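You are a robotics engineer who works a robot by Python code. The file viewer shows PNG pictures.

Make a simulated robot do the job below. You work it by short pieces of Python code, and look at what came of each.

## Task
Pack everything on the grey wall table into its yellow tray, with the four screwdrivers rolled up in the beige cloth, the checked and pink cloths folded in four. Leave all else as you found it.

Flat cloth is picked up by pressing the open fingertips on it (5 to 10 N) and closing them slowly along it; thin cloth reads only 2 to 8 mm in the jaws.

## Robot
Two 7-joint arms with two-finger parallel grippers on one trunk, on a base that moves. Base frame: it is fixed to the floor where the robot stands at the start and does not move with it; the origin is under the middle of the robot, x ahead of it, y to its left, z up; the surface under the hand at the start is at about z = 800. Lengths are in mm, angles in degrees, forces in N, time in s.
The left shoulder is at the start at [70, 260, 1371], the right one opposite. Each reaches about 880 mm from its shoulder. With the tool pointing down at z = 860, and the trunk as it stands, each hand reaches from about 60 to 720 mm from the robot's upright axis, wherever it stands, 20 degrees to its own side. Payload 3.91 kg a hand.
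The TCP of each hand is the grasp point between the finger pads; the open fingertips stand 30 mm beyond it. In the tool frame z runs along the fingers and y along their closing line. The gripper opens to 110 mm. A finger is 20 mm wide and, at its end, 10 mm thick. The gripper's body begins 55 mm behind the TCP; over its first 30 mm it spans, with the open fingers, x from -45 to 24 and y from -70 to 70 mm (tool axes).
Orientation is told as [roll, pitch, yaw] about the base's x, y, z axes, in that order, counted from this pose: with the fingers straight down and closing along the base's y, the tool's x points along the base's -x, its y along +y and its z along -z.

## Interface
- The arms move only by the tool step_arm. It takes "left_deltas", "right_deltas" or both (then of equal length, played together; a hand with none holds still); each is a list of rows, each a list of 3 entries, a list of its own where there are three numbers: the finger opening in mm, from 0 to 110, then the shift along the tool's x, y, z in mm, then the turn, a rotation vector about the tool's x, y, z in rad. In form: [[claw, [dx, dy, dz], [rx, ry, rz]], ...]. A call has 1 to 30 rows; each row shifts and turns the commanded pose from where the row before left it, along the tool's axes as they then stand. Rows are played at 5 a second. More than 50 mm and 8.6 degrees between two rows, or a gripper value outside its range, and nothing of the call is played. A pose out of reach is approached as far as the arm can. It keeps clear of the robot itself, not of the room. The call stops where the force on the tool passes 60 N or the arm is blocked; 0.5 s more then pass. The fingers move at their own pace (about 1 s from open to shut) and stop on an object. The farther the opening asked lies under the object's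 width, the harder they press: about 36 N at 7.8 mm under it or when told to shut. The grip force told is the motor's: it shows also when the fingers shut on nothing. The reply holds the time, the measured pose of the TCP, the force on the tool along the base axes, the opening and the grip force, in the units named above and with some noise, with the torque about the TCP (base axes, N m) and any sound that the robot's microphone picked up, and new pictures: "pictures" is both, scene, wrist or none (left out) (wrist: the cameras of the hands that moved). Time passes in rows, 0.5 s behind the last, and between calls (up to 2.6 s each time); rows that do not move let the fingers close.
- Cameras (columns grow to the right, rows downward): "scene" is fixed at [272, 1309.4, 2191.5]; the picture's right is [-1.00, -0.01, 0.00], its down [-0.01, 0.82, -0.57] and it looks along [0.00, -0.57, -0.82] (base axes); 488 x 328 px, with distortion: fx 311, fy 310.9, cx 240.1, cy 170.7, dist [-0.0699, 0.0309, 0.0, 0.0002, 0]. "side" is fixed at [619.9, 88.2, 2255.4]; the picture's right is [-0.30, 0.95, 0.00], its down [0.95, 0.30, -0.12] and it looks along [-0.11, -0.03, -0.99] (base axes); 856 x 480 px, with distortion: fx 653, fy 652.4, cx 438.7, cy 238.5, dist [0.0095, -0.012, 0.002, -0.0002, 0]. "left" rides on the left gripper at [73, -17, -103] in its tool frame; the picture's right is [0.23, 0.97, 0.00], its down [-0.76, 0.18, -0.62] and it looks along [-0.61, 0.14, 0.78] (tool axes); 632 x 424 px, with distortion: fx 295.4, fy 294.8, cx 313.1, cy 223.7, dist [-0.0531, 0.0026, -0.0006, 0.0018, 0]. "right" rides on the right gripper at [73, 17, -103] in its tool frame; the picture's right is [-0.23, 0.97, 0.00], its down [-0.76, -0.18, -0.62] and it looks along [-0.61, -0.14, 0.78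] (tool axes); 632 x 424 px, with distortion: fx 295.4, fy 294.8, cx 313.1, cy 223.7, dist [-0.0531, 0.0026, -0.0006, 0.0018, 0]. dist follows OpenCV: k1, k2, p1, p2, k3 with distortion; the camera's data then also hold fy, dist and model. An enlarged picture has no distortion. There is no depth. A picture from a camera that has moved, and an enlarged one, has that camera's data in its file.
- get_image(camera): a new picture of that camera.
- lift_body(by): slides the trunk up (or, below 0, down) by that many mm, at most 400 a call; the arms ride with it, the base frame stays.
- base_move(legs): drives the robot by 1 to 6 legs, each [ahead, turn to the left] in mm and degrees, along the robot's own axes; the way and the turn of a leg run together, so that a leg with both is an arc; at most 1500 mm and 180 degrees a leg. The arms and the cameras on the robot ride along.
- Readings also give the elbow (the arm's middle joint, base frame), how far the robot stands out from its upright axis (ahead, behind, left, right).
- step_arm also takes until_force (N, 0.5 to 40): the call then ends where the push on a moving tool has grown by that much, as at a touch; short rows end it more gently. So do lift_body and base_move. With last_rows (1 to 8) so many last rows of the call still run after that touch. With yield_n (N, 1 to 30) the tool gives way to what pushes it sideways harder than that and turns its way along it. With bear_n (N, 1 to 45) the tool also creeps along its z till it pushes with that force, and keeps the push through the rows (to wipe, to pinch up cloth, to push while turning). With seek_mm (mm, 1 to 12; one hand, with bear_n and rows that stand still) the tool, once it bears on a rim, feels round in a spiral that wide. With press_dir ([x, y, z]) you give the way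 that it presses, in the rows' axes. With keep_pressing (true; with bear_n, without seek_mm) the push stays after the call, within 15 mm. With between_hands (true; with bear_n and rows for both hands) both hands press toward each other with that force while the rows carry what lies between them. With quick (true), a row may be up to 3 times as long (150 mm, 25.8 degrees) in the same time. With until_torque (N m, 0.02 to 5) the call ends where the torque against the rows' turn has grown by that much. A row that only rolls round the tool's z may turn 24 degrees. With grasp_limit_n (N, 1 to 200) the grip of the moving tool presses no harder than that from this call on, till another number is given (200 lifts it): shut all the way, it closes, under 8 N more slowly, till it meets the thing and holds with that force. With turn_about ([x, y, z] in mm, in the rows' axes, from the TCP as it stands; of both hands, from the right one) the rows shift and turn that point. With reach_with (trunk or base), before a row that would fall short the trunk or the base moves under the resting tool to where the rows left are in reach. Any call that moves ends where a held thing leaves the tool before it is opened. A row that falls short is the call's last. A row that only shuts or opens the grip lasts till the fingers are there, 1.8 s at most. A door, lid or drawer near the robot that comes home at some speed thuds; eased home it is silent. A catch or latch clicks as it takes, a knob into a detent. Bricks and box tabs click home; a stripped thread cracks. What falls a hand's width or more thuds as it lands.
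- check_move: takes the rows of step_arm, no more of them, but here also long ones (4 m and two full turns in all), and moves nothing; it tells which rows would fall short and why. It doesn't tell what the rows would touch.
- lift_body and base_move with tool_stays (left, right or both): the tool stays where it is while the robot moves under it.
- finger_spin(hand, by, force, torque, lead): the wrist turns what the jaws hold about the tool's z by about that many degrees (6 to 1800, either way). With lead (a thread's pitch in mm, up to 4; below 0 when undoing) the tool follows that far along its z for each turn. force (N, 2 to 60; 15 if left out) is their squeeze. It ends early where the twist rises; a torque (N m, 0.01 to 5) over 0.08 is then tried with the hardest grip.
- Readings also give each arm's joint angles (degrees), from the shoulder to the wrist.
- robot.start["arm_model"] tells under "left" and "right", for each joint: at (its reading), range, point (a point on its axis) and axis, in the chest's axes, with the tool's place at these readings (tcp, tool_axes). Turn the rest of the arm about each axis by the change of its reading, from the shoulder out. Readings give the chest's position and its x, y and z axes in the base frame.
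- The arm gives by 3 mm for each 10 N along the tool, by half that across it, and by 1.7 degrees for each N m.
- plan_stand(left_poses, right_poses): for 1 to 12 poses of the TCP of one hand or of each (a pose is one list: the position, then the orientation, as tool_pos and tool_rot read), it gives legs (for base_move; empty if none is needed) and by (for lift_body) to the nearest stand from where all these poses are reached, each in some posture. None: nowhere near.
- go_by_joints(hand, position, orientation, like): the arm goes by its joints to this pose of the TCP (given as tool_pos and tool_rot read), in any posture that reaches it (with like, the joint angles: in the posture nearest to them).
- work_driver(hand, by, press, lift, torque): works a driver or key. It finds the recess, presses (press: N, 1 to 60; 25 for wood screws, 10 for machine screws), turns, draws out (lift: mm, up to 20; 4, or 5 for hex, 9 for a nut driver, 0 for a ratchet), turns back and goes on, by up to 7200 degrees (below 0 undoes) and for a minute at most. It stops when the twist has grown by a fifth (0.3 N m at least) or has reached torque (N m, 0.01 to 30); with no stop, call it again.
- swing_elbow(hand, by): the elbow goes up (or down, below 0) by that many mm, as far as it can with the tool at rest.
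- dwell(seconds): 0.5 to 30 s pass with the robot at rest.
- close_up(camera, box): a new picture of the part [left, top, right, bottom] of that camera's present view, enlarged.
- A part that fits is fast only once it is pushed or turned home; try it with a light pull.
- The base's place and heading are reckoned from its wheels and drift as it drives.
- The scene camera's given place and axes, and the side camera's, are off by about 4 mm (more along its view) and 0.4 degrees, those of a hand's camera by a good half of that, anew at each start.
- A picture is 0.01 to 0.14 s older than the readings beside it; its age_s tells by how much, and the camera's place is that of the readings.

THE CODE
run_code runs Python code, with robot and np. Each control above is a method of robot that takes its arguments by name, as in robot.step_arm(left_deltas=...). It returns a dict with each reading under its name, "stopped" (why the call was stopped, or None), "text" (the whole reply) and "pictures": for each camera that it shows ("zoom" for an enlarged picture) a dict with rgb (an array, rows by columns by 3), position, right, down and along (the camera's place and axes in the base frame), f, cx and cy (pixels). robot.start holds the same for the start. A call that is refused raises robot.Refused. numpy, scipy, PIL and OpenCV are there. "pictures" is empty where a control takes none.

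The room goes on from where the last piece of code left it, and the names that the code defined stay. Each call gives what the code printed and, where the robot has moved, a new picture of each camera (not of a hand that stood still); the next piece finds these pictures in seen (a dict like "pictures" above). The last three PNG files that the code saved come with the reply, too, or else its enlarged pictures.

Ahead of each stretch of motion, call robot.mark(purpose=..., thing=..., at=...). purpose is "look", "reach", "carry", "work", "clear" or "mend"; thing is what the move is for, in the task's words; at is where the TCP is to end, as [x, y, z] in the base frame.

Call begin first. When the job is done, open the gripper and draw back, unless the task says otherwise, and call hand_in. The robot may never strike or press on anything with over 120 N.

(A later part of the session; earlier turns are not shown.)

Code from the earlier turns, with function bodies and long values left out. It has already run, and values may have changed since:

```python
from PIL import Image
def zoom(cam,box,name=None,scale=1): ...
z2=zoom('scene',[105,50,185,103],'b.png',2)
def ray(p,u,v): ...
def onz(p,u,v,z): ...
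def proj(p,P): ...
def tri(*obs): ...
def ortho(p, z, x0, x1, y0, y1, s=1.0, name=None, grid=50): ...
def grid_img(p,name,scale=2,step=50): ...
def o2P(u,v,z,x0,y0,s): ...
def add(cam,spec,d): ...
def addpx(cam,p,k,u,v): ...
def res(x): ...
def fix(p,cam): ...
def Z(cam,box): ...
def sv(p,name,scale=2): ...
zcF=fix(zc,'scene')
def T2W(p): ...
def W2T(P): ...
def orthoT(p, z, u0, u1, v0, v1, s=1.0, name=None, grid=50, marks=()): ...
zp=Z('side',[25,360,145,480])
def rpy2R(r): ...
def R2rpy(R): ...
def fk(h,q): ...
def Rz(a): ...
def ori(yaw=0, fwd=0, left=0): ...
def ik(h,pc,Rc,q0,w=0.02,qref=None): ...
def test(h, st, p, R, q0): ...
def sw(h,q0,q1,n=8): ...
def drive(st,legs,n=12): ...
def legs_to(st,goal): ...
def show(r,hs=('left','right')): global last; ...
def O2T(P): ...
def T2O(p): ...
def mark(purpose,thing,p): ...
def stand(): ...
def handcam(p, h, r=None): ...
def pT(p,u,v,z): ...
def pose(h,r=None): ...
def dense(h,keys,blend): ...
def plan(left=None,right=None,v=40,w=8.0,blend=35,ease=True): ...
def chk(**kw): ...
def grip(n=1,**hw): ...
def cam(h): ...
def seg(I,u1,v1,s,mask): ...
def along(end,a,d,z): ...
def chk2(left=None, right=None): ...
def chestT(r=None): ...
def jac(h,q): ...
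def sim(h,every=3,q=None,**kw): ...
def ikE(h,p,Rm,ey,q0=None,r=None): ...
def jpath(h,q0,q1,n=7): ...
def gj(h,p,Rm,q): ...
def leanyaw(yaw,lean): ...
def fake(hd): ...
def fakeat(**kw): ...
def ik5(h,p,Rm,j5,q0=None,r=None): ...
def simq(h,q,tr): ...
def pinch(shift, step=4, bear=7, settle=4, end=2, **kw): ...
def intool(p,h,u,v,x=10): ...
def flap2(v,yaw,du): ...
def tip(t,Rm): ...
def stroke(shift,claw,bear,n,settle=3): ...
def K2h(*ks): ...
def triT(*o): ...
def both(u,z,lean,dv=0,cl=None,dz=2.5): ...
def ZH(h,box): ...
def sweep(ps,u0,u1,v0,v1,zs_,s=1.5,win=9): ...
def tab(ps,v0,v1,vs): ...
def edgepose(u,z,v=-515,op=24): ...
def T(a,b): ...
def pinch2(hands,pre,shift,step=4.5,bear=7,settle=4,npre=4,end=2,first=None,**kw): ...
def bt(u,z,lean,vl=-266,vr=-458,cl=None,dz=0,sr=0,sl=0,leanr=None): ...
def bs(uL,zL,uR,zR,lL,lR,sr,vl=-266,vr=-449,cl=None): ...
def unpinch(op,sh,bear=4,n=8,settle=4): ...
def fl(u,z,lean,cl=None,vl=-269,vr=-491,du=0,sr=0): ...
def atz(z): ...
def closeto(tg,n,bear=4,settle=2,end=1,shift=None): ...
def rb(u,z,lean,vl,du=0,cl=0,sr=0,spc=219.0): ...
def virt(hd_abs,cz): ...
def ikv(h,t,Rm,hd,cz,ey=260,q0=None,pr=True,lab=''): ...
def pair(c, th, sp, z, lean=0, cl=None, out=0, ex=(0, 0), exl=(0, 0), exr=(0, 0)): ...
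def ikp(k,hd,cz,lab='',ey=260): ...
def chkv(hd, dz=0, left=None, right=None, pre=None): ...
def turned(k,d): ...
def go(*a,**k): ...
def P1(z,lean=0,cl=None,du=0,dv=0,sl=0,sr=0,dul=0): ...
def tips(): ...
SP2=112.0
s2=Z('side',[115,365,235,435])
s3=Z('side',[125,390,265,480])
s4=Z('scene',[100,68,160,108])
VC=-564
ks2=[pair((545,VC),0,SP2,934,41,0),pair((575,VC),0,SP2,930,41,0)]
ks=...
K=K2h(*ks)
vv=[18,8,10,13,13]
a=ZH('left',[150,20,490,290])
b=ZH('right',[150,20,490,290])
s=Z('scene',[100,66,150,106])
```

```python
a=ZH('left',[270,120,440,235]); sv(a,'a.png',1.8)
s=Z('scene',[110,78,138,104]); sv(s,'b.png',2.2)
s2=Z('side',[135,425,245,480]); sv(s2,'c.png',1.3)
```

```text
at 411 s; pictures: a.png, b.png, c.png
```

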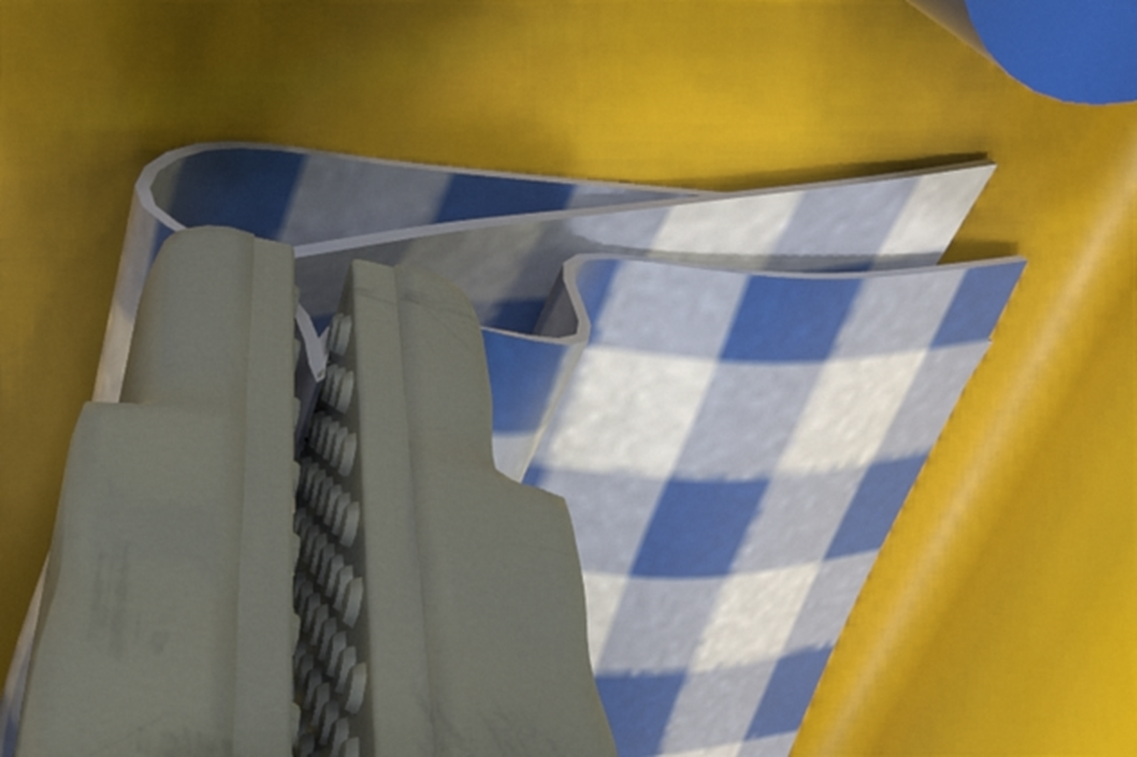

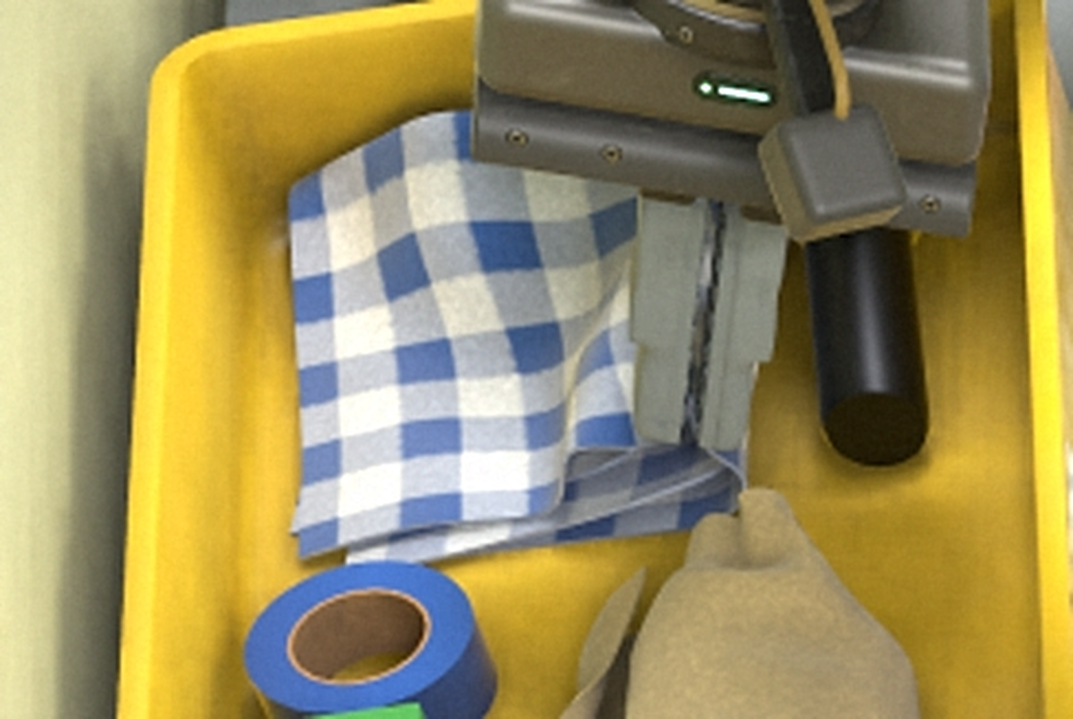

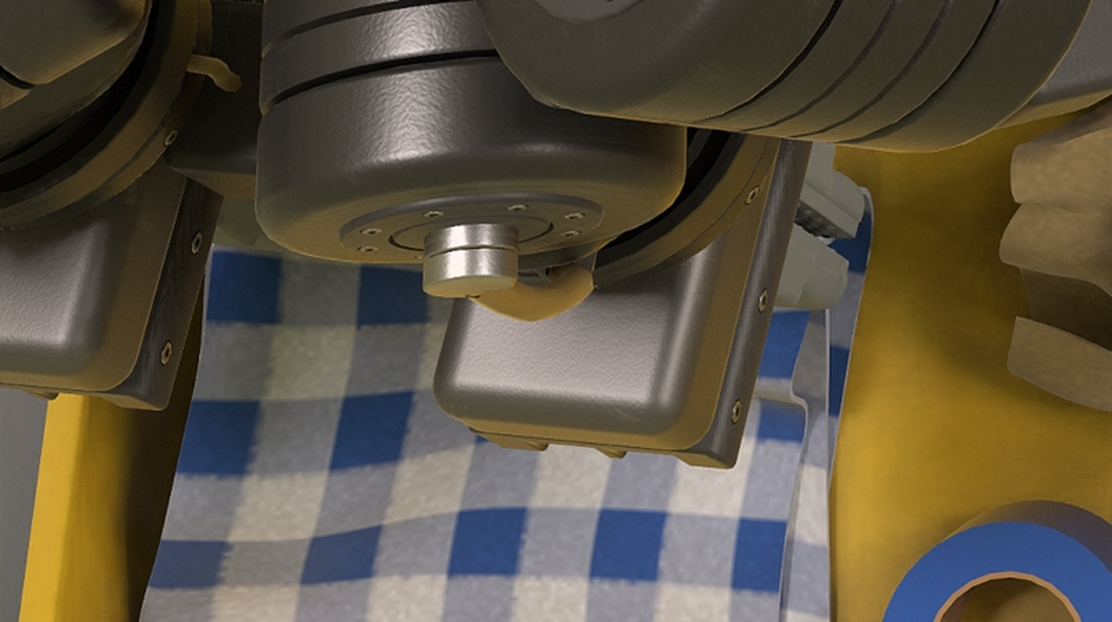

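```python
for p,z in (((570,185),804.5),((995,163),806),((1025,260),808),((140,185),812)): print(pT(a,p[0]/1.8,p[1]/1.8,z))
ks=[pair((463,VC+2),0,SP2,819,15,0),pair((456,VC+4),0,SP2,814,12,0),pair((440,VC+4),0,SP2,813,9,0)]
K=K2h(*ks);chk(**K,v=5,blend=4)
go(**K,v=5,blend=4,until_force=3.5)
a=ZH('left',[200,80,450,260]); sv(a,'a.png',1.6)
s=Z('scene',[108,74,144,104]); sv(s,'b.png',2.2)
b=ZH('right',[150,60,490,290]);sv(b,'c.png',1.1)
```

```text
[ 509.3 -505.7  804.5]
[ 558.9 -499.9  806. ]
[ 567.6 -509.9  808. ]
[ 462.4 -504.2  812. ]
rows 9
every row is in reach
t 412.8 stopped None base [345.0, -418.3, 10.8] chestz 1319.7
  left T [ 435.2 -503.9  843.8] rot [9.4, 0.4, -77.2] F [0.6, 0.4, 1.7] w 3.1 g 16.6 elb [ 161. -357. 1142.] q [ 56. -16. -29.  19. -26. -65. -34.]
  right T [ 435.6 -616.4  842.8] rot [-9.2, 0.0, 102.7] F [0.1, 1.0, 0.2] w 2.7 g 9.3 elb [ 116. -711. 1068.] q [ 43.  -6. -15.  46. -22. -80. -54.]
  > left joints allow a turn about the tool's z of: [140.0, -70.0]
  > right joints allow a turn about the tool's z of: [130.0, -240.0]
  rows 9 err {'left': array([-0.1,  0.1,  1.2]), 'right': array([ 0.3, -0.4,  0.2])}
at 413 s; pictures: scene, right, left, side, a.png, b.png, c.png
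```

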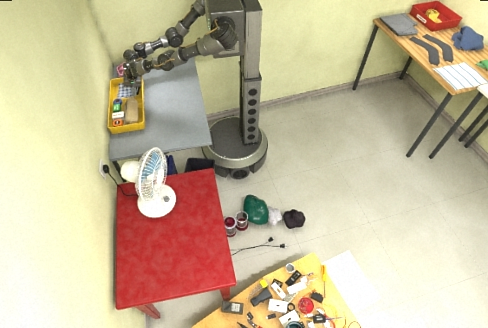

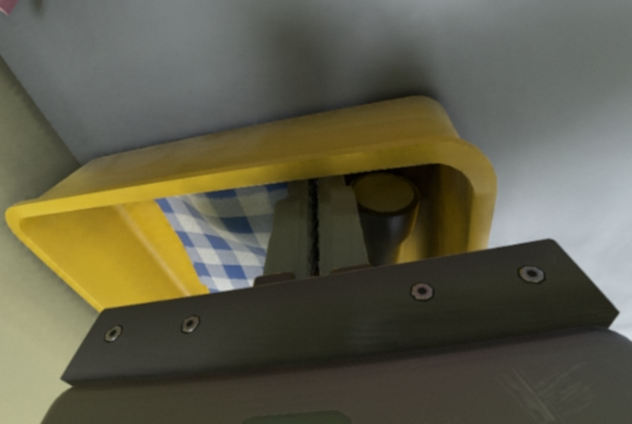

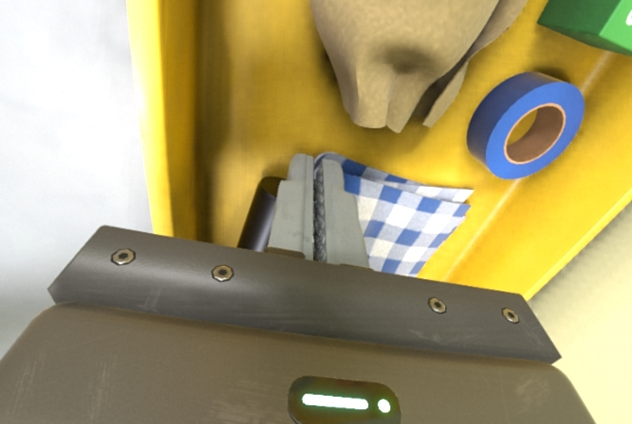

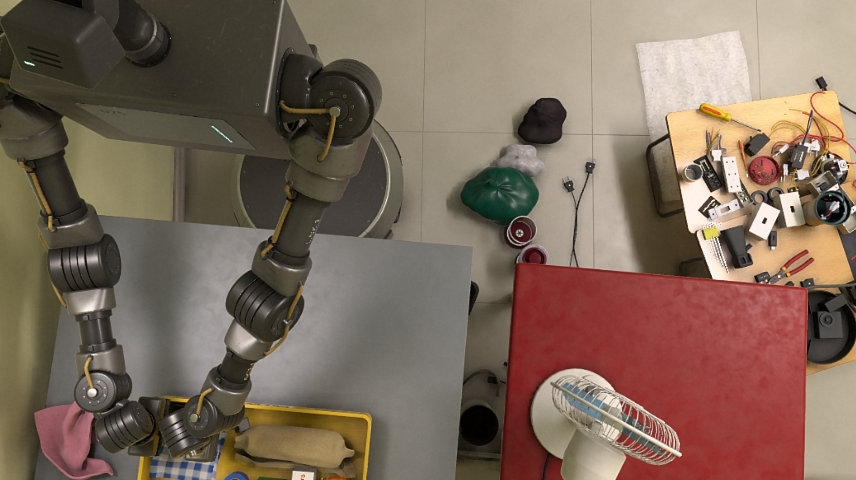

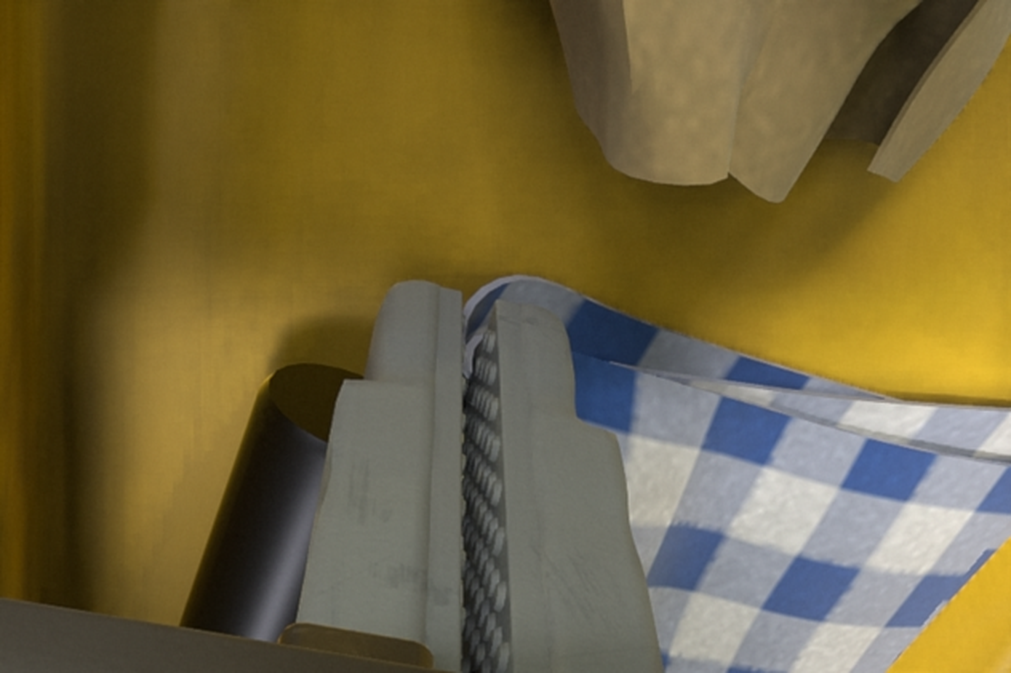

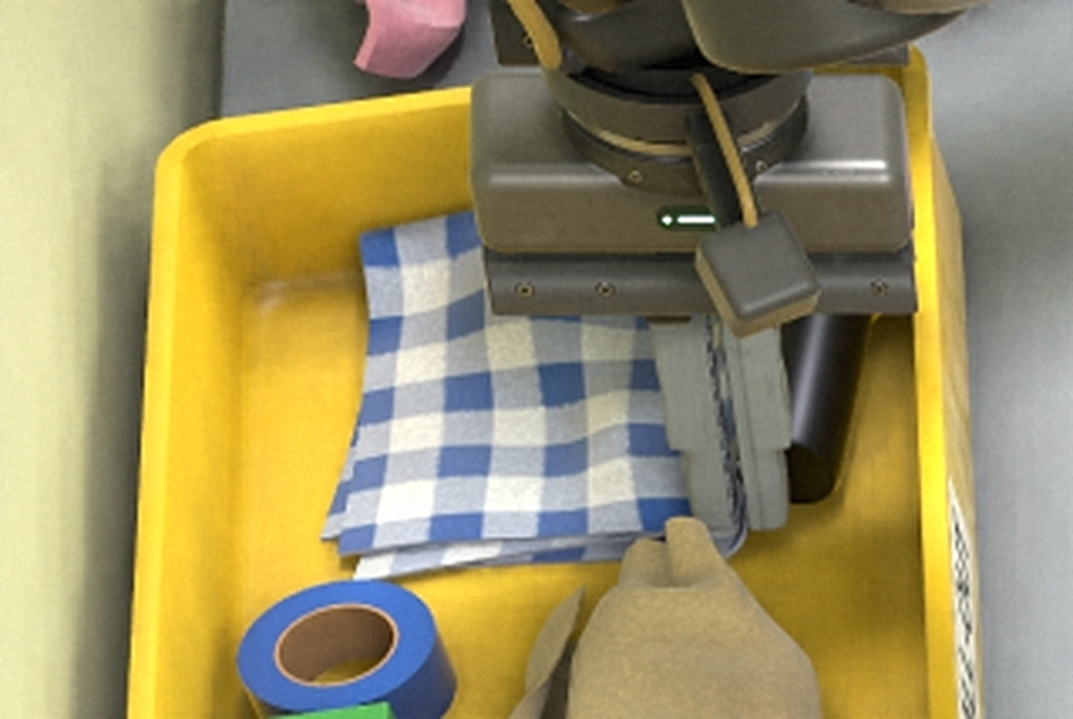

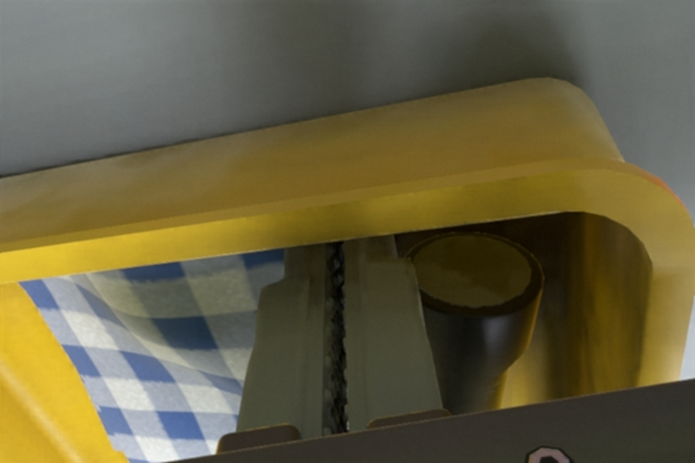

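```python
ks=[pair((443,VC+4),0,SP2,815,9,7),pair((446,VC+4),0,SP2,816,9,14),pair((442,VC+4),0,SP2+2,842,11,16)]
K=K2h(*ks);chk(**K,v=[2,2,9],blend=2)
mark('clear','checked cloth',[435,VC,945])
go(**K,v=[2,2,9],blend=2,quiet=True)
show(robot.lift_body(by=75))
a=ZH('left',[200,40,500,260]); sv(a,'a.png',1.6)
s=Z('scene',[108,74,144,104]); sv(s,'b.png',2.2)
b=ZH('right',[150,40,490,270]);sv(b,'c.png',1.5)
```

```text
rows 7
every row is in reach
  rows 7 err {'left': array([ 0.1,  0.5, -1.2]), 'right': array([ 0.2,  0.3, -0.1])}
t 416.1 stopped None base [345.0, -418.3, 10.8] chestz 1394.8
  left T [ 437.2 -502.6  945. ] rot [10.3, -0.4, -77.2] F [0.2, 0.5, 0.3] w 13.9 g 0.1 elb [ 154. -340. 1194.] q [ 52. -13. -26.  33. -31. -74. -30.]
  right T [ 436.8 -616.9  945.4] rot [-10.6, -0.2, 102.6] F [0.1, 0.3, -0.1] w 14.6 g 0.1 elb [ 109. -711. 1136.] q [ 42.  -6. -13.  54. -23. -85. -55.]
at 416 s; pictures: scene, right, left, side, a.png, b.png, c.png
```

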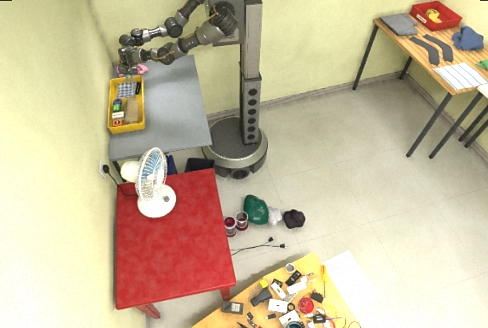

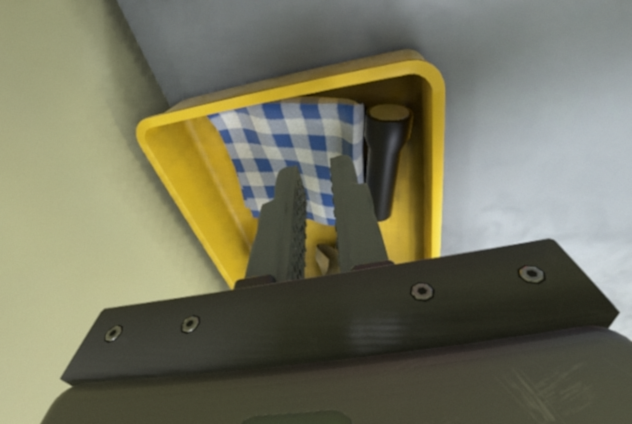

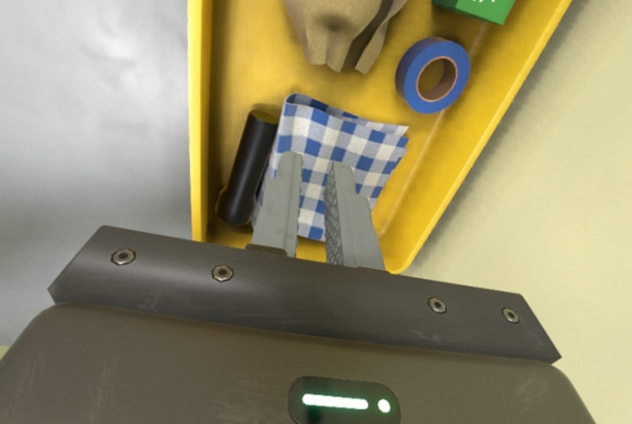

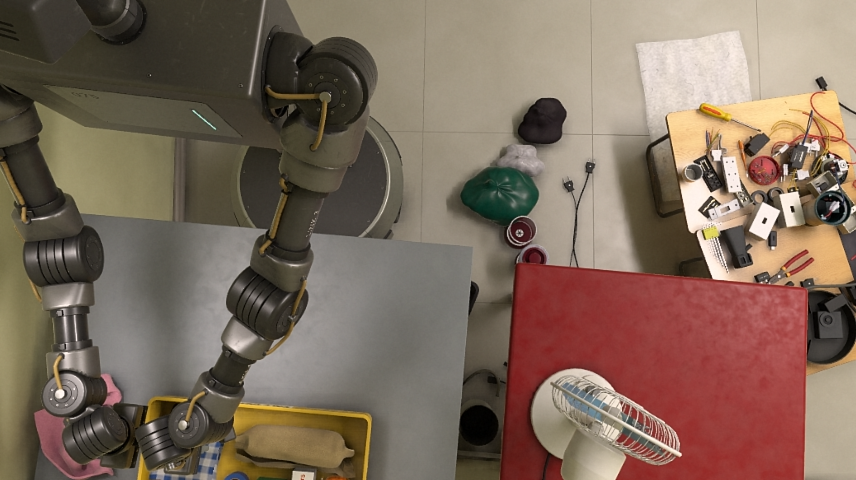

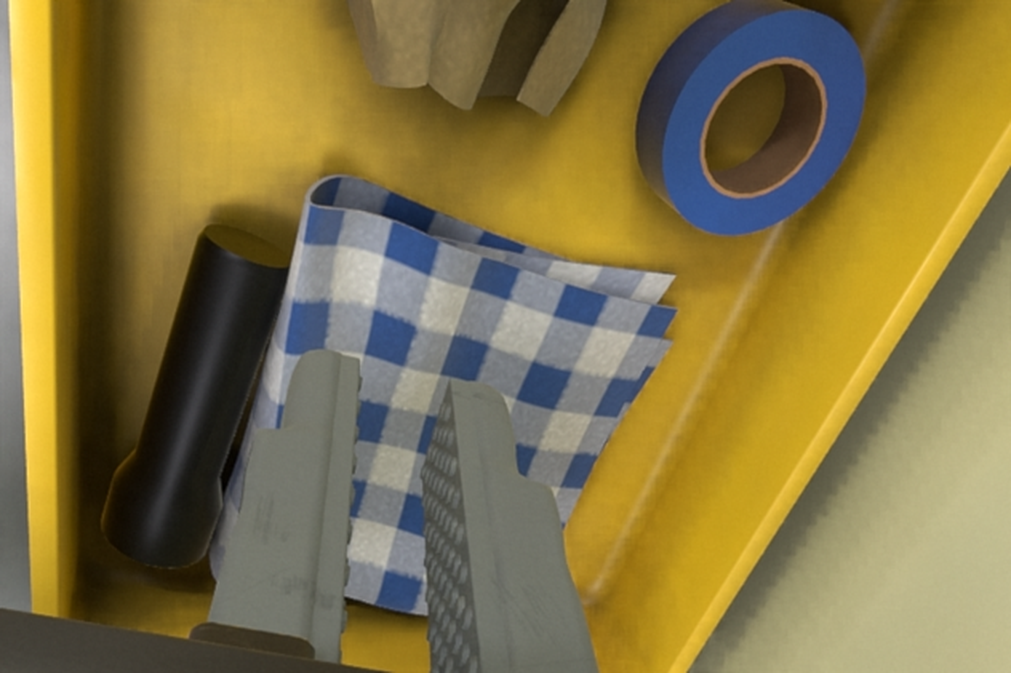

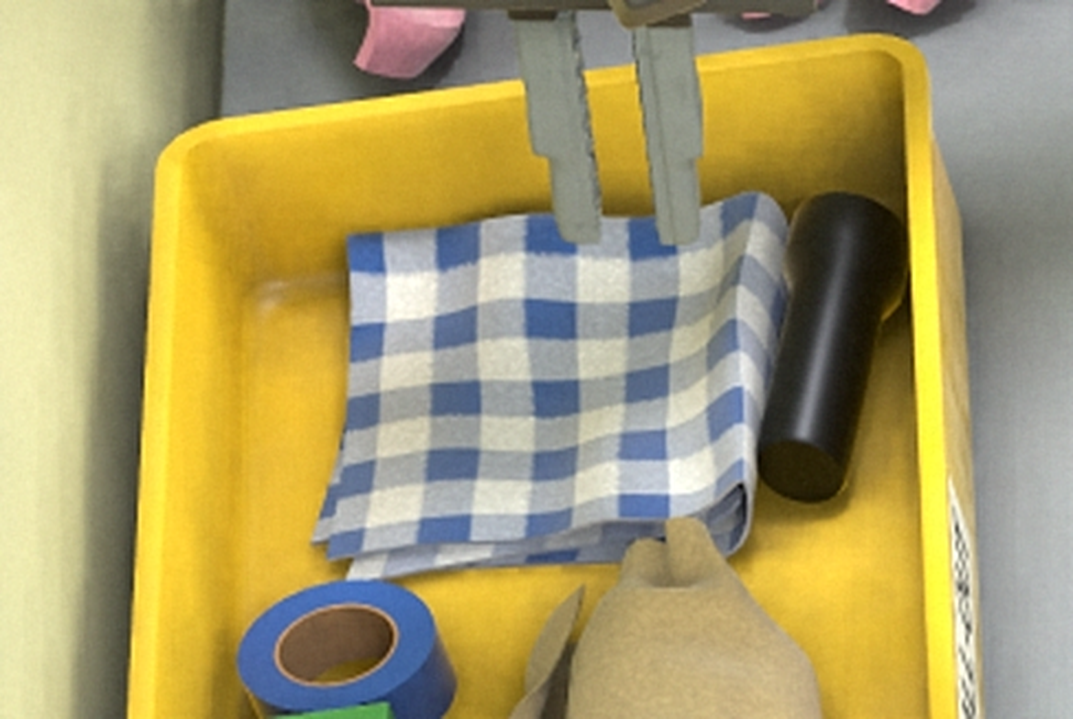

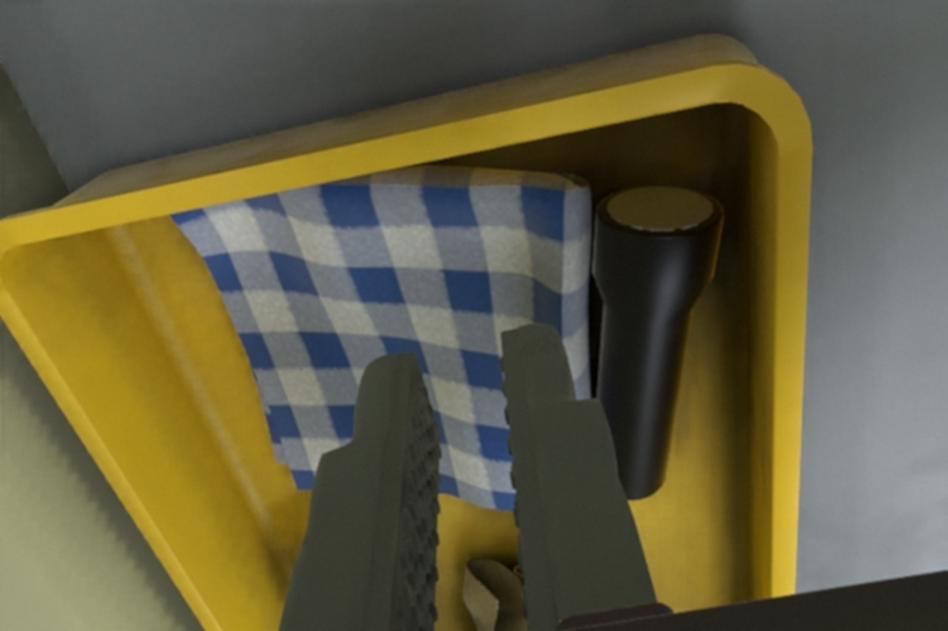

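```python
s=Z('scene',[112,55,152,82]); sv(s,'a.png',2.4)
s2=Z('side',[25,360,145,480]); sv(s2,'b.png',1.5)
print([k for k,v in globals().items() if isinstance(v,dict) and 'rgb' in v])
import os;print(os.listdir('.'))
```

```text
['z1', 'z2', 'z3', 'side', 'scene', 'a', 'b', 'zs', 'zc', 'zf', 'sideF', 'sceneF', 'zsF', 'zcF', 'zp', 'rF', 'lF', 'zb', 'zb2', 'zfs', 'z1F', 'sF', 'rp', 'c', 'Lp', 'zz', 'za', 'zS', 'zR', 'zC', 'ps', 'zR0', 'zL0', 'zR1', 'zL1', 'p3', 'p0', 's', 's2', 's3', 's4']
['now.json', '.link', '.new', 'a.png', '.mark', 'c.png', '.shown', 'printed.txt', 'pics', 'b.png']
at 416 s; pictures: a.png, b.png
```

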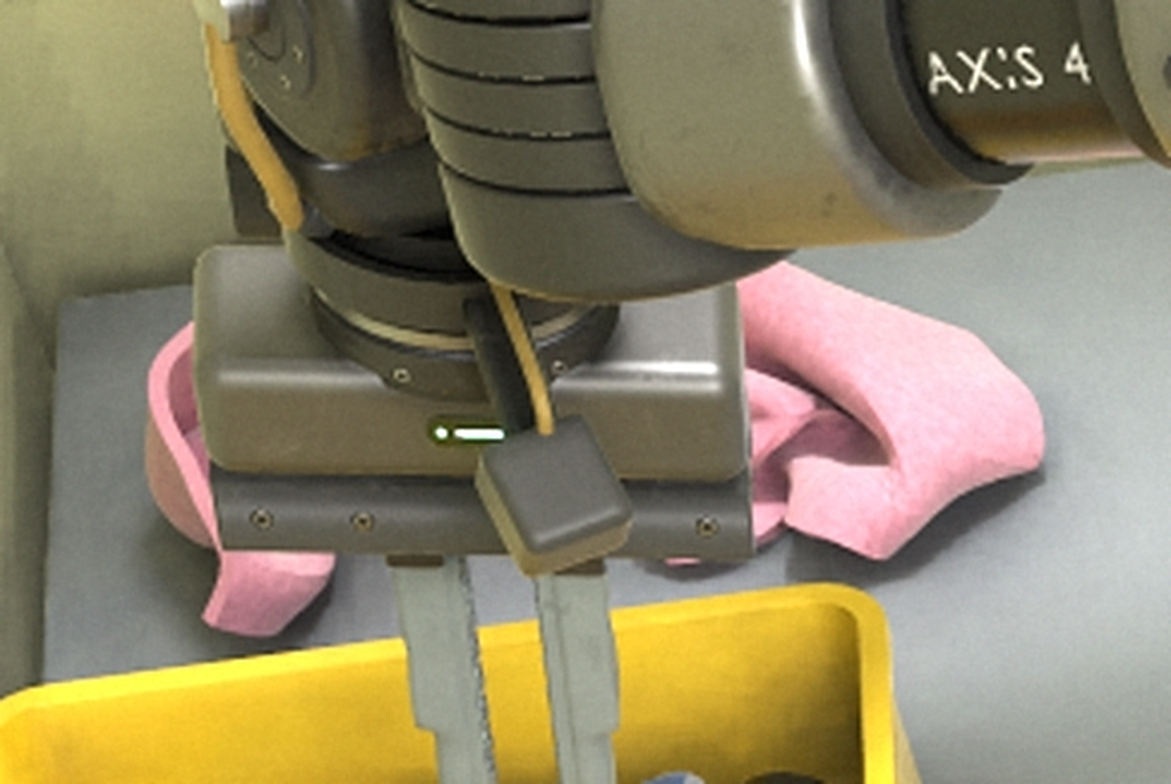

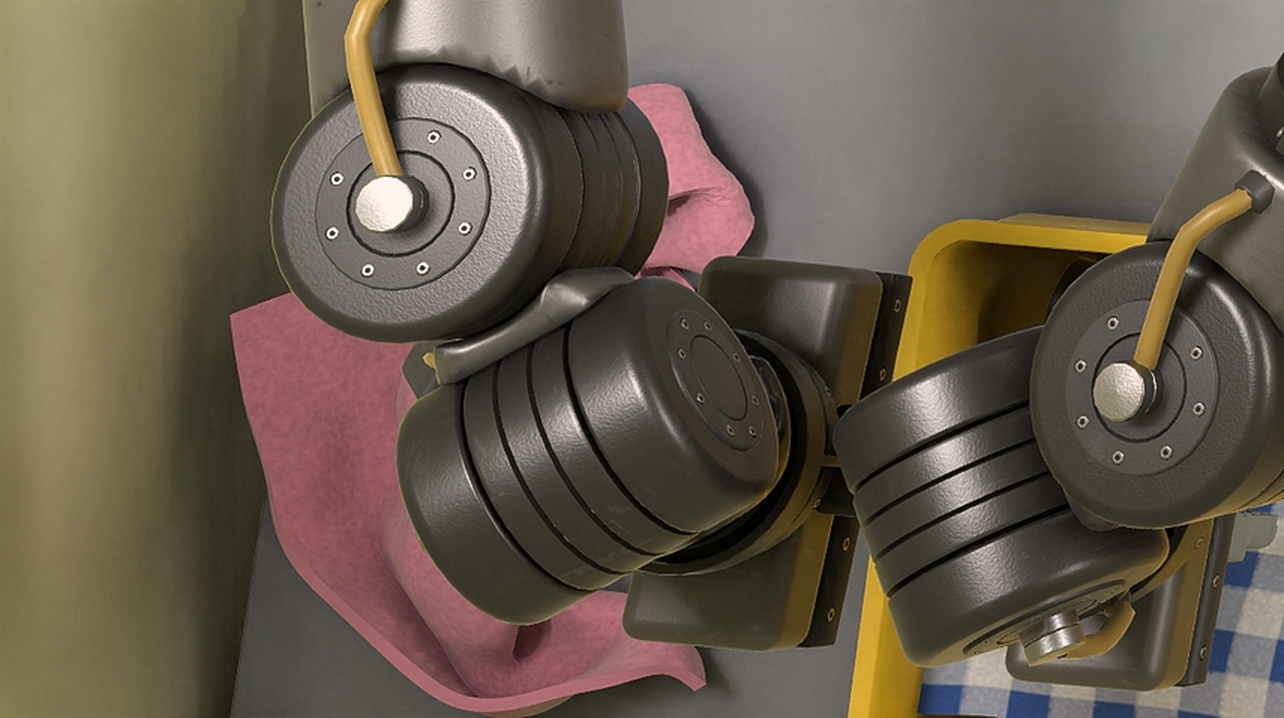

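```python
for k,v in list(globals().items()):
    if isinstance(v,dict) and 'rgb' in v:
        try:
            uv=proj(v,T2W(np.array([[460,-820,820.],[470,-820,820.]])))
            H,W_=v['rgb'].shape[:2];r_=v['rgb'].astype(int)
            pk=((r_[...,0]-r_[...,1]>45)&(r_[...,2]-r_[...,1]>5)&(r_[...,1]>70)).sum()
            if 0<uv[0,0]<W_ and 0<uv[0,1]<H: print(k,uv[0].round(),'px/mm',round(np.linalg.norm(uv[1]-uv[0])/10,2),'pink px',pk)
        except Exception as e: pass
```

```text
z2 [151.  91.] px/mm 0.86 pink px 9299
side [ 73. 429.] px/mm 0.49 pink px 3486
scene [129.  64.] px/mm 0.14 pink px 229
zs [121. 394.] px/mm 0.8 pink px 9473
zc [168.  56.] px/mm 0.31 pink px 1149
sideF [ 72. 428.] px/mm 0.49 pink px 3486
sceneF [131.  66.] px/mm 0.14 pink px 229
zsF [119. 392.] px/mm 0.8 pink px 9473
zcF [172.  59.] px/mm 0.31 pink px 1149
zp [306. 271.] px/mm 1.94 pink px 57841
rF [255. 373.] px/mm 0.31 pink px 0
sF [ 72. 428.] px/mm 0.49 pink px 3498
rp [209. 378.] px/mm 0.26 pink px 0
Lp [360. 399.] px/mm 0.47 pink px 0
s [234. 138.] px/mm 1.67 pink px 7190
s2 [306. 271.] px/mm 1.94 pink px 19403
at 416 s; pictures: none, as the robot has not moved
```

```python
im=zp['rgb'].astype(float);g=im[...,1];
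sv(zp,'a.png',1.8)
orthoT(zp,812,320,590,-950,-700,3.6,'b.png',grid=20)
```

```text
at 416 s; pictures: a.png, b.png
```

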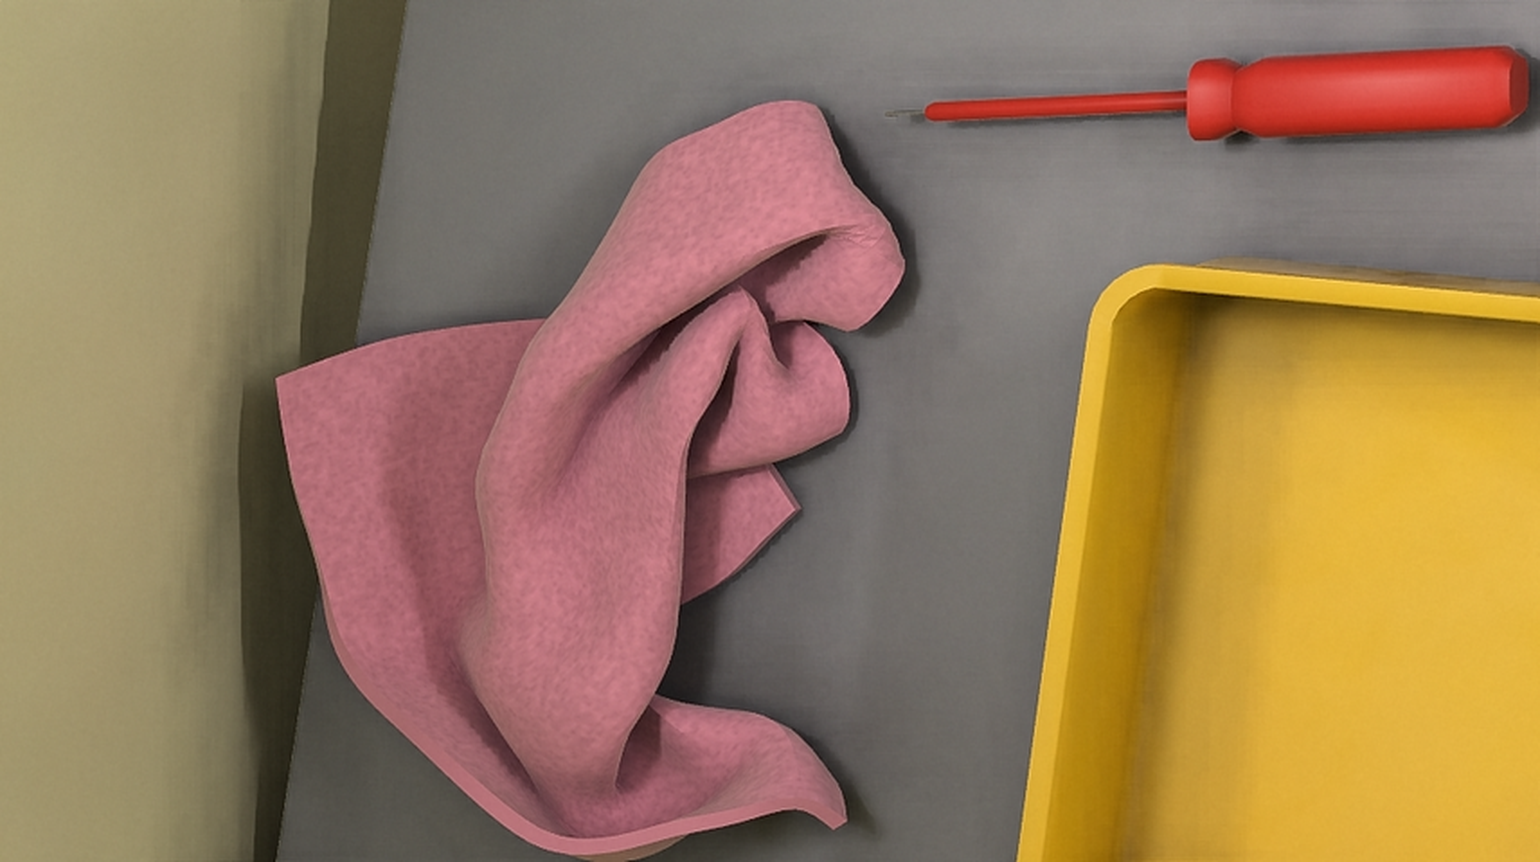

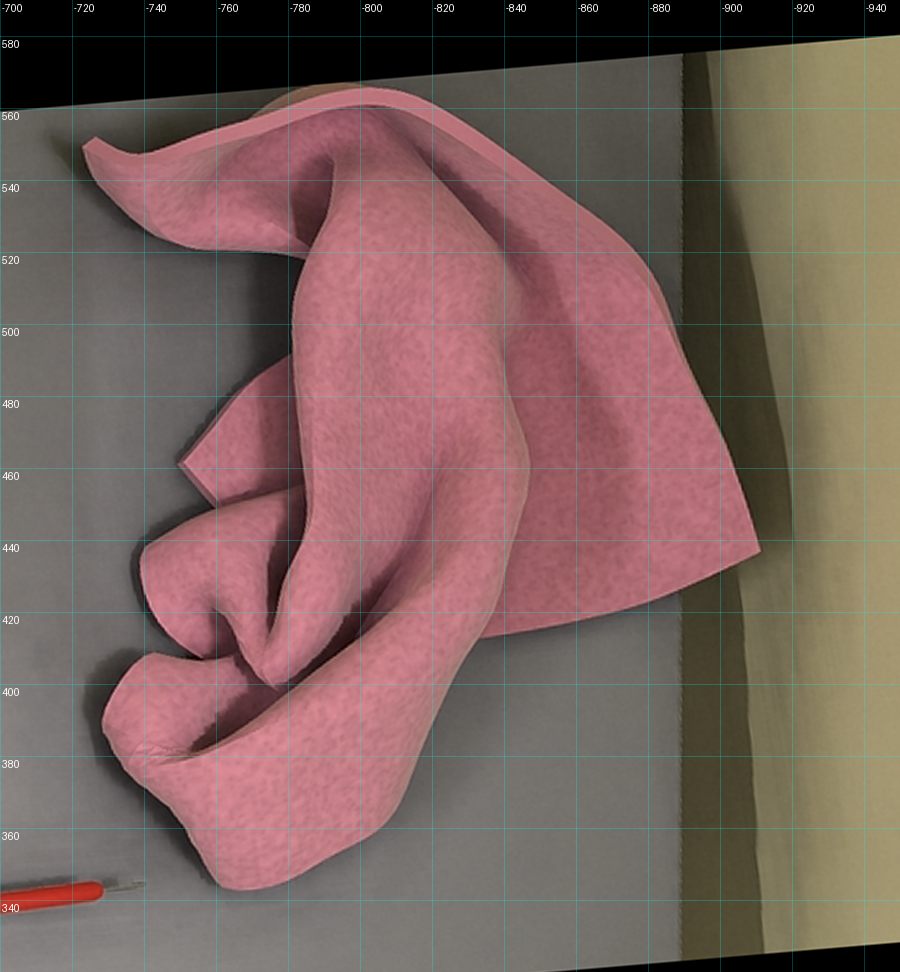

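```python
print(z2['position'],zp['position'],zcF['position'],W2T(np.array(zcF['position'])),W2T(np.array(zp['position'])))
def crop(p,box,name,scale):
    im=Image.fromarray(p['rgb']).crop(box);im.resize((int(im.width*scale),int(im.height*scale)),Image.LANCZOS).save(name)
crop(zcF,(130,35,220,95),'a.png',11)
s=Z('scene',[112,55,152,82]); 
print(triT((s,205/2.4,620/2.4),(zp,843/1.8,824/1.8)))
```

```text
[ 272.  1309.4 2191.5] [ 620.59195791   87.78278202 2251.72724368] [ 272.17260511 1311.03427831 2192.95331646] [  83.55146292 1206.83272518 2192.95331646] [ 154.92600035  -63.06724883 2251.72724368]
(array([ 548. , -719.7,  820.6]), [0.2, 0.2])
at 416 s; pictures: a.png
```

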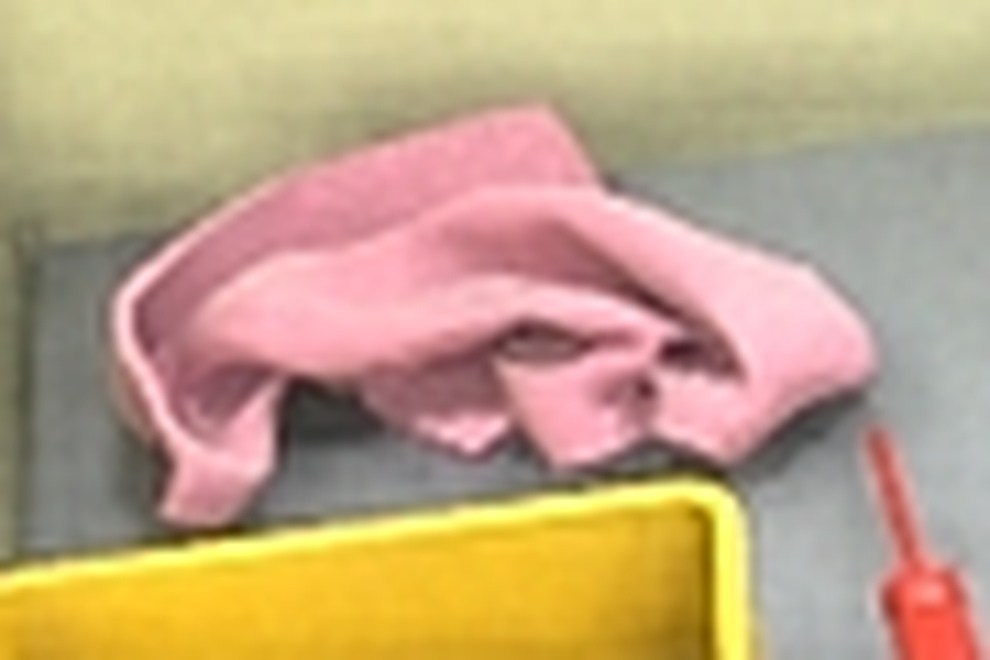

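```python
def curvetri(pa,ptsa,pb,curveb):
    cb=np.array(curveb,float);t=np.linspace(0,len(cb)-1,400);cb=np.stack([np.interp(t,np.arange(len(cb)),cb[:,i]) for i in (0,1)],1)
    out=[]
    for p in ptsa:
        zs_=np.arange(795,900,0.5);X=np.array([W2T(onz(pa,p[0],p[1],z)) for z in zs_]);uv=proj(pb,T2W(X))
        dd=np.linalg.norm(uv[:,None]-cb[None],axis=2).min(1);i=dd.argmin();out.append(X[i]);print(np.round(p),X[i].round(),'d',dd[i].round(2))
    return np.array(out)
cb=np.array([(160,512),(178,460),(150,410),(122,340),(122,300),(170,250),(280,182),(400,138),(480,112),(545,100)])/11+[130,35]-0.5
ea=np.array([(843,824),(800,800),(700,825),(600,845),(530,828),(450,757),(355,680),(322,590),(298,490),(277,380)])/1.8
E=curvetri(zp,ea,zcF,cb);print(np.linalg.norm(np.diff(E,axis=0),axis=1).sum())
print('P2',triT((zp,277/1.8,380/1.8),(zcF,545/11+129.5,100/11+34.5)),'P3',triT((zp,800/1.8,510/1.8),(zcF,472/11+129.5,455/11+34.5)))
cb2=np.array([(200,310),(270,258),(370,240),(470,188),(560,183),(610,190),(720,238),(810,268),(875,350)])/11+[130,35]-0.5
H_=curvetri(zp,np.array([(462,650),(485,560),(478,480),(520,360),(650,160)])/1.8,zcF,cb2)
```

```text
[468. 458.] [ 546. -716.  828.] d 0.01
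[444. 444.] [ 539. -727.  834.] d 0.44
[389. 458.] [ 549. -757.  830.] d 0.04
[333. 469.] [ 556. -782.  837.] d 0.01
[294. 460.] [ 550. -798.  845.] d 0.01
[250. 421.] [ 533. -826.  842.] d 0.09
[197. 378.] [ 518. -865.  827.] d 0.05
[179. 328.] [ 494. -880.  825.] d 0.05
[166. 272.] [ 466. -892.  824.] d 0.06
[154. 211.] [ 436. -906.  819.] d 0.07
261.4200687719053
P2 (array([ 436. , -906. ,  819.2]), [0.3, 0.3]) P3 (array([ 463.5, -752.5,  804.9]), [0.0, 0.0])
[257. 361.] [ 508. -837.  824.] d 0.08
[269. 311.] [ 480. -830.  832.] d 0.03
[266. 267.] [ 455. -830.  842.] d 0.07
[289. 200.] [ 420. -821.  844.] d 0.04
[361.  89.] [ 363. -804.  821.] d 0.05
at 416 s; pictures: none, as the robot has not moved
```

```python
Rg=ori(90,22)
def T(t,Rm,cl=None): return (tip(t,Rm)[0],Rm,cl)
KL=[T([370,-400,935],ori(-90,20),20),T([240,-150,950],ori(-90,30),30)]
KR=[T([485,-680,922],ori(90,17),26),T([540,-738,915],Rg,36)]
chk(left=KL,right=KR,v=45)
# later: lift and carry at the top trunk height, then lay down along the diagonal
d3=np.array([1,1.])/2**.5
def LD(s,z,lean,side=0,yaw=45): 
    Rm=Rz(yaw)@ori(90,lean,side);return T(np.r_[np.array([60,-560.])+s*d3,z],Rm,0)
ks=[T([540,-738,915],Rg),T([480,-750,1020],ori(90,45)),T([330,-700,1150],ori(90,65)),T([300,-500,1170],Rz(25)@ori(90,65)),LD(380,1160,65),LD(250,1060,55),LD(120,930,45),LD(0,815,35)]
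chkv(stand()[2],30,right=ks,left=KL)
```

```text
rows 11
every row is in reach
Traceback (most recent call last):
  File "code204", line 11, in <module>
    chkv(stand()[2],30,right=ks,left=KL)
    ~~~~^^^^^^^^^^^^^^^^^^^^^^^^^^^^^^^^
  File "code173", line 7, in chkv
    chk2(**a)
    ~~~~^^^^^
  File "code19", line 11, in chk2
    print(robot.check_move(**a)['text'])
          ~~~~~~~~~~~~~~~~^^^^^
Refused: give rows for one hand, or as many for the one as for the other
at 416 s; pictures: scene, side
```

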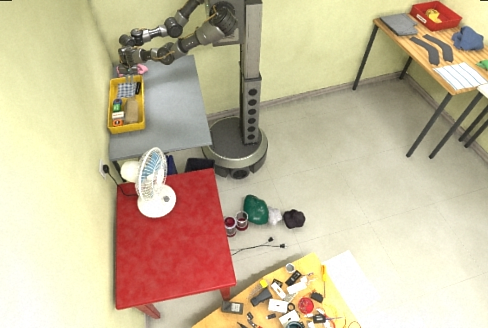

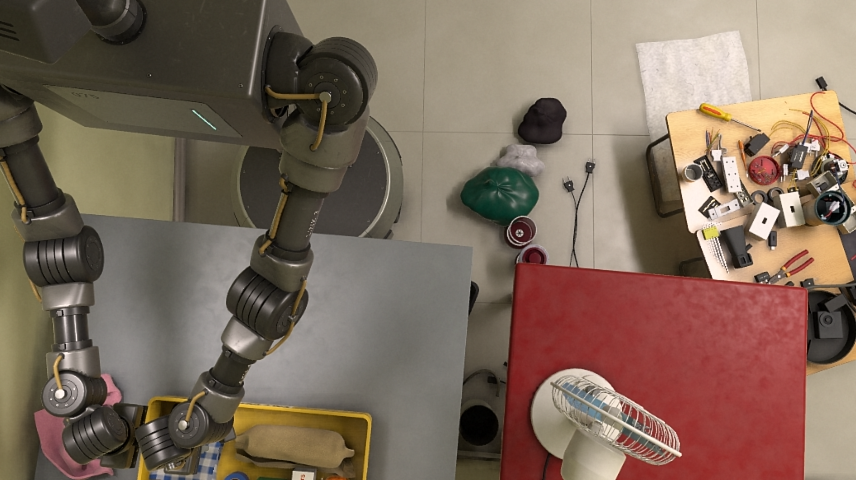

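```python
KLp=[T([240,-150,980],ori(-90,30))]*len(ks)
chkv(stand()[2],30,right=ks,left=KLp)
mark('reach','pink cloth',[529,-738,843])
go(left=KL,right=KR,v=45)
b=ZH('right',[170,30,490,270]);sv(b,'b.png',1.6)
s=Z('scene',[110,52,150,80]); sv(s,'a.png',2.2)
```

```text
every row is in reach
t 421.1 stopped None base [345.0, -418.3, 10.8] chestz 1395.5
  left T [ 224.5 -149.3  976.5] rot [30.3, 0.0, -77.6] F [-0.5, 0.6, 0.5] w 30.9 g 0.0 elb [-119. -278. 1020.] q [   0.   -8.   18.  123.   29.  -92. -137.]
  right T [ 528.1 -737.1  944.7] rot [-22.2, 0.3, 102.7] F [-0.1, 0.4, -0.1] w 35.7 g 0.0 elb [ 160. -768. 1201.] q [ 55.   2. -14.  28. -18. -58. -65.]
  > left joints allow a turn about the tool's z of: [30.0, -320.0]
  > right joints allow a turn about the tool's z of: [300.0, -130.0]
  rows 11 err {'left': array([-0.5,  0.7,  0.5]), 'right': array([-0.7,  0.9,  1.9])}
at 421 s; pictures: scene, right, left, side, b.png, a.png
```

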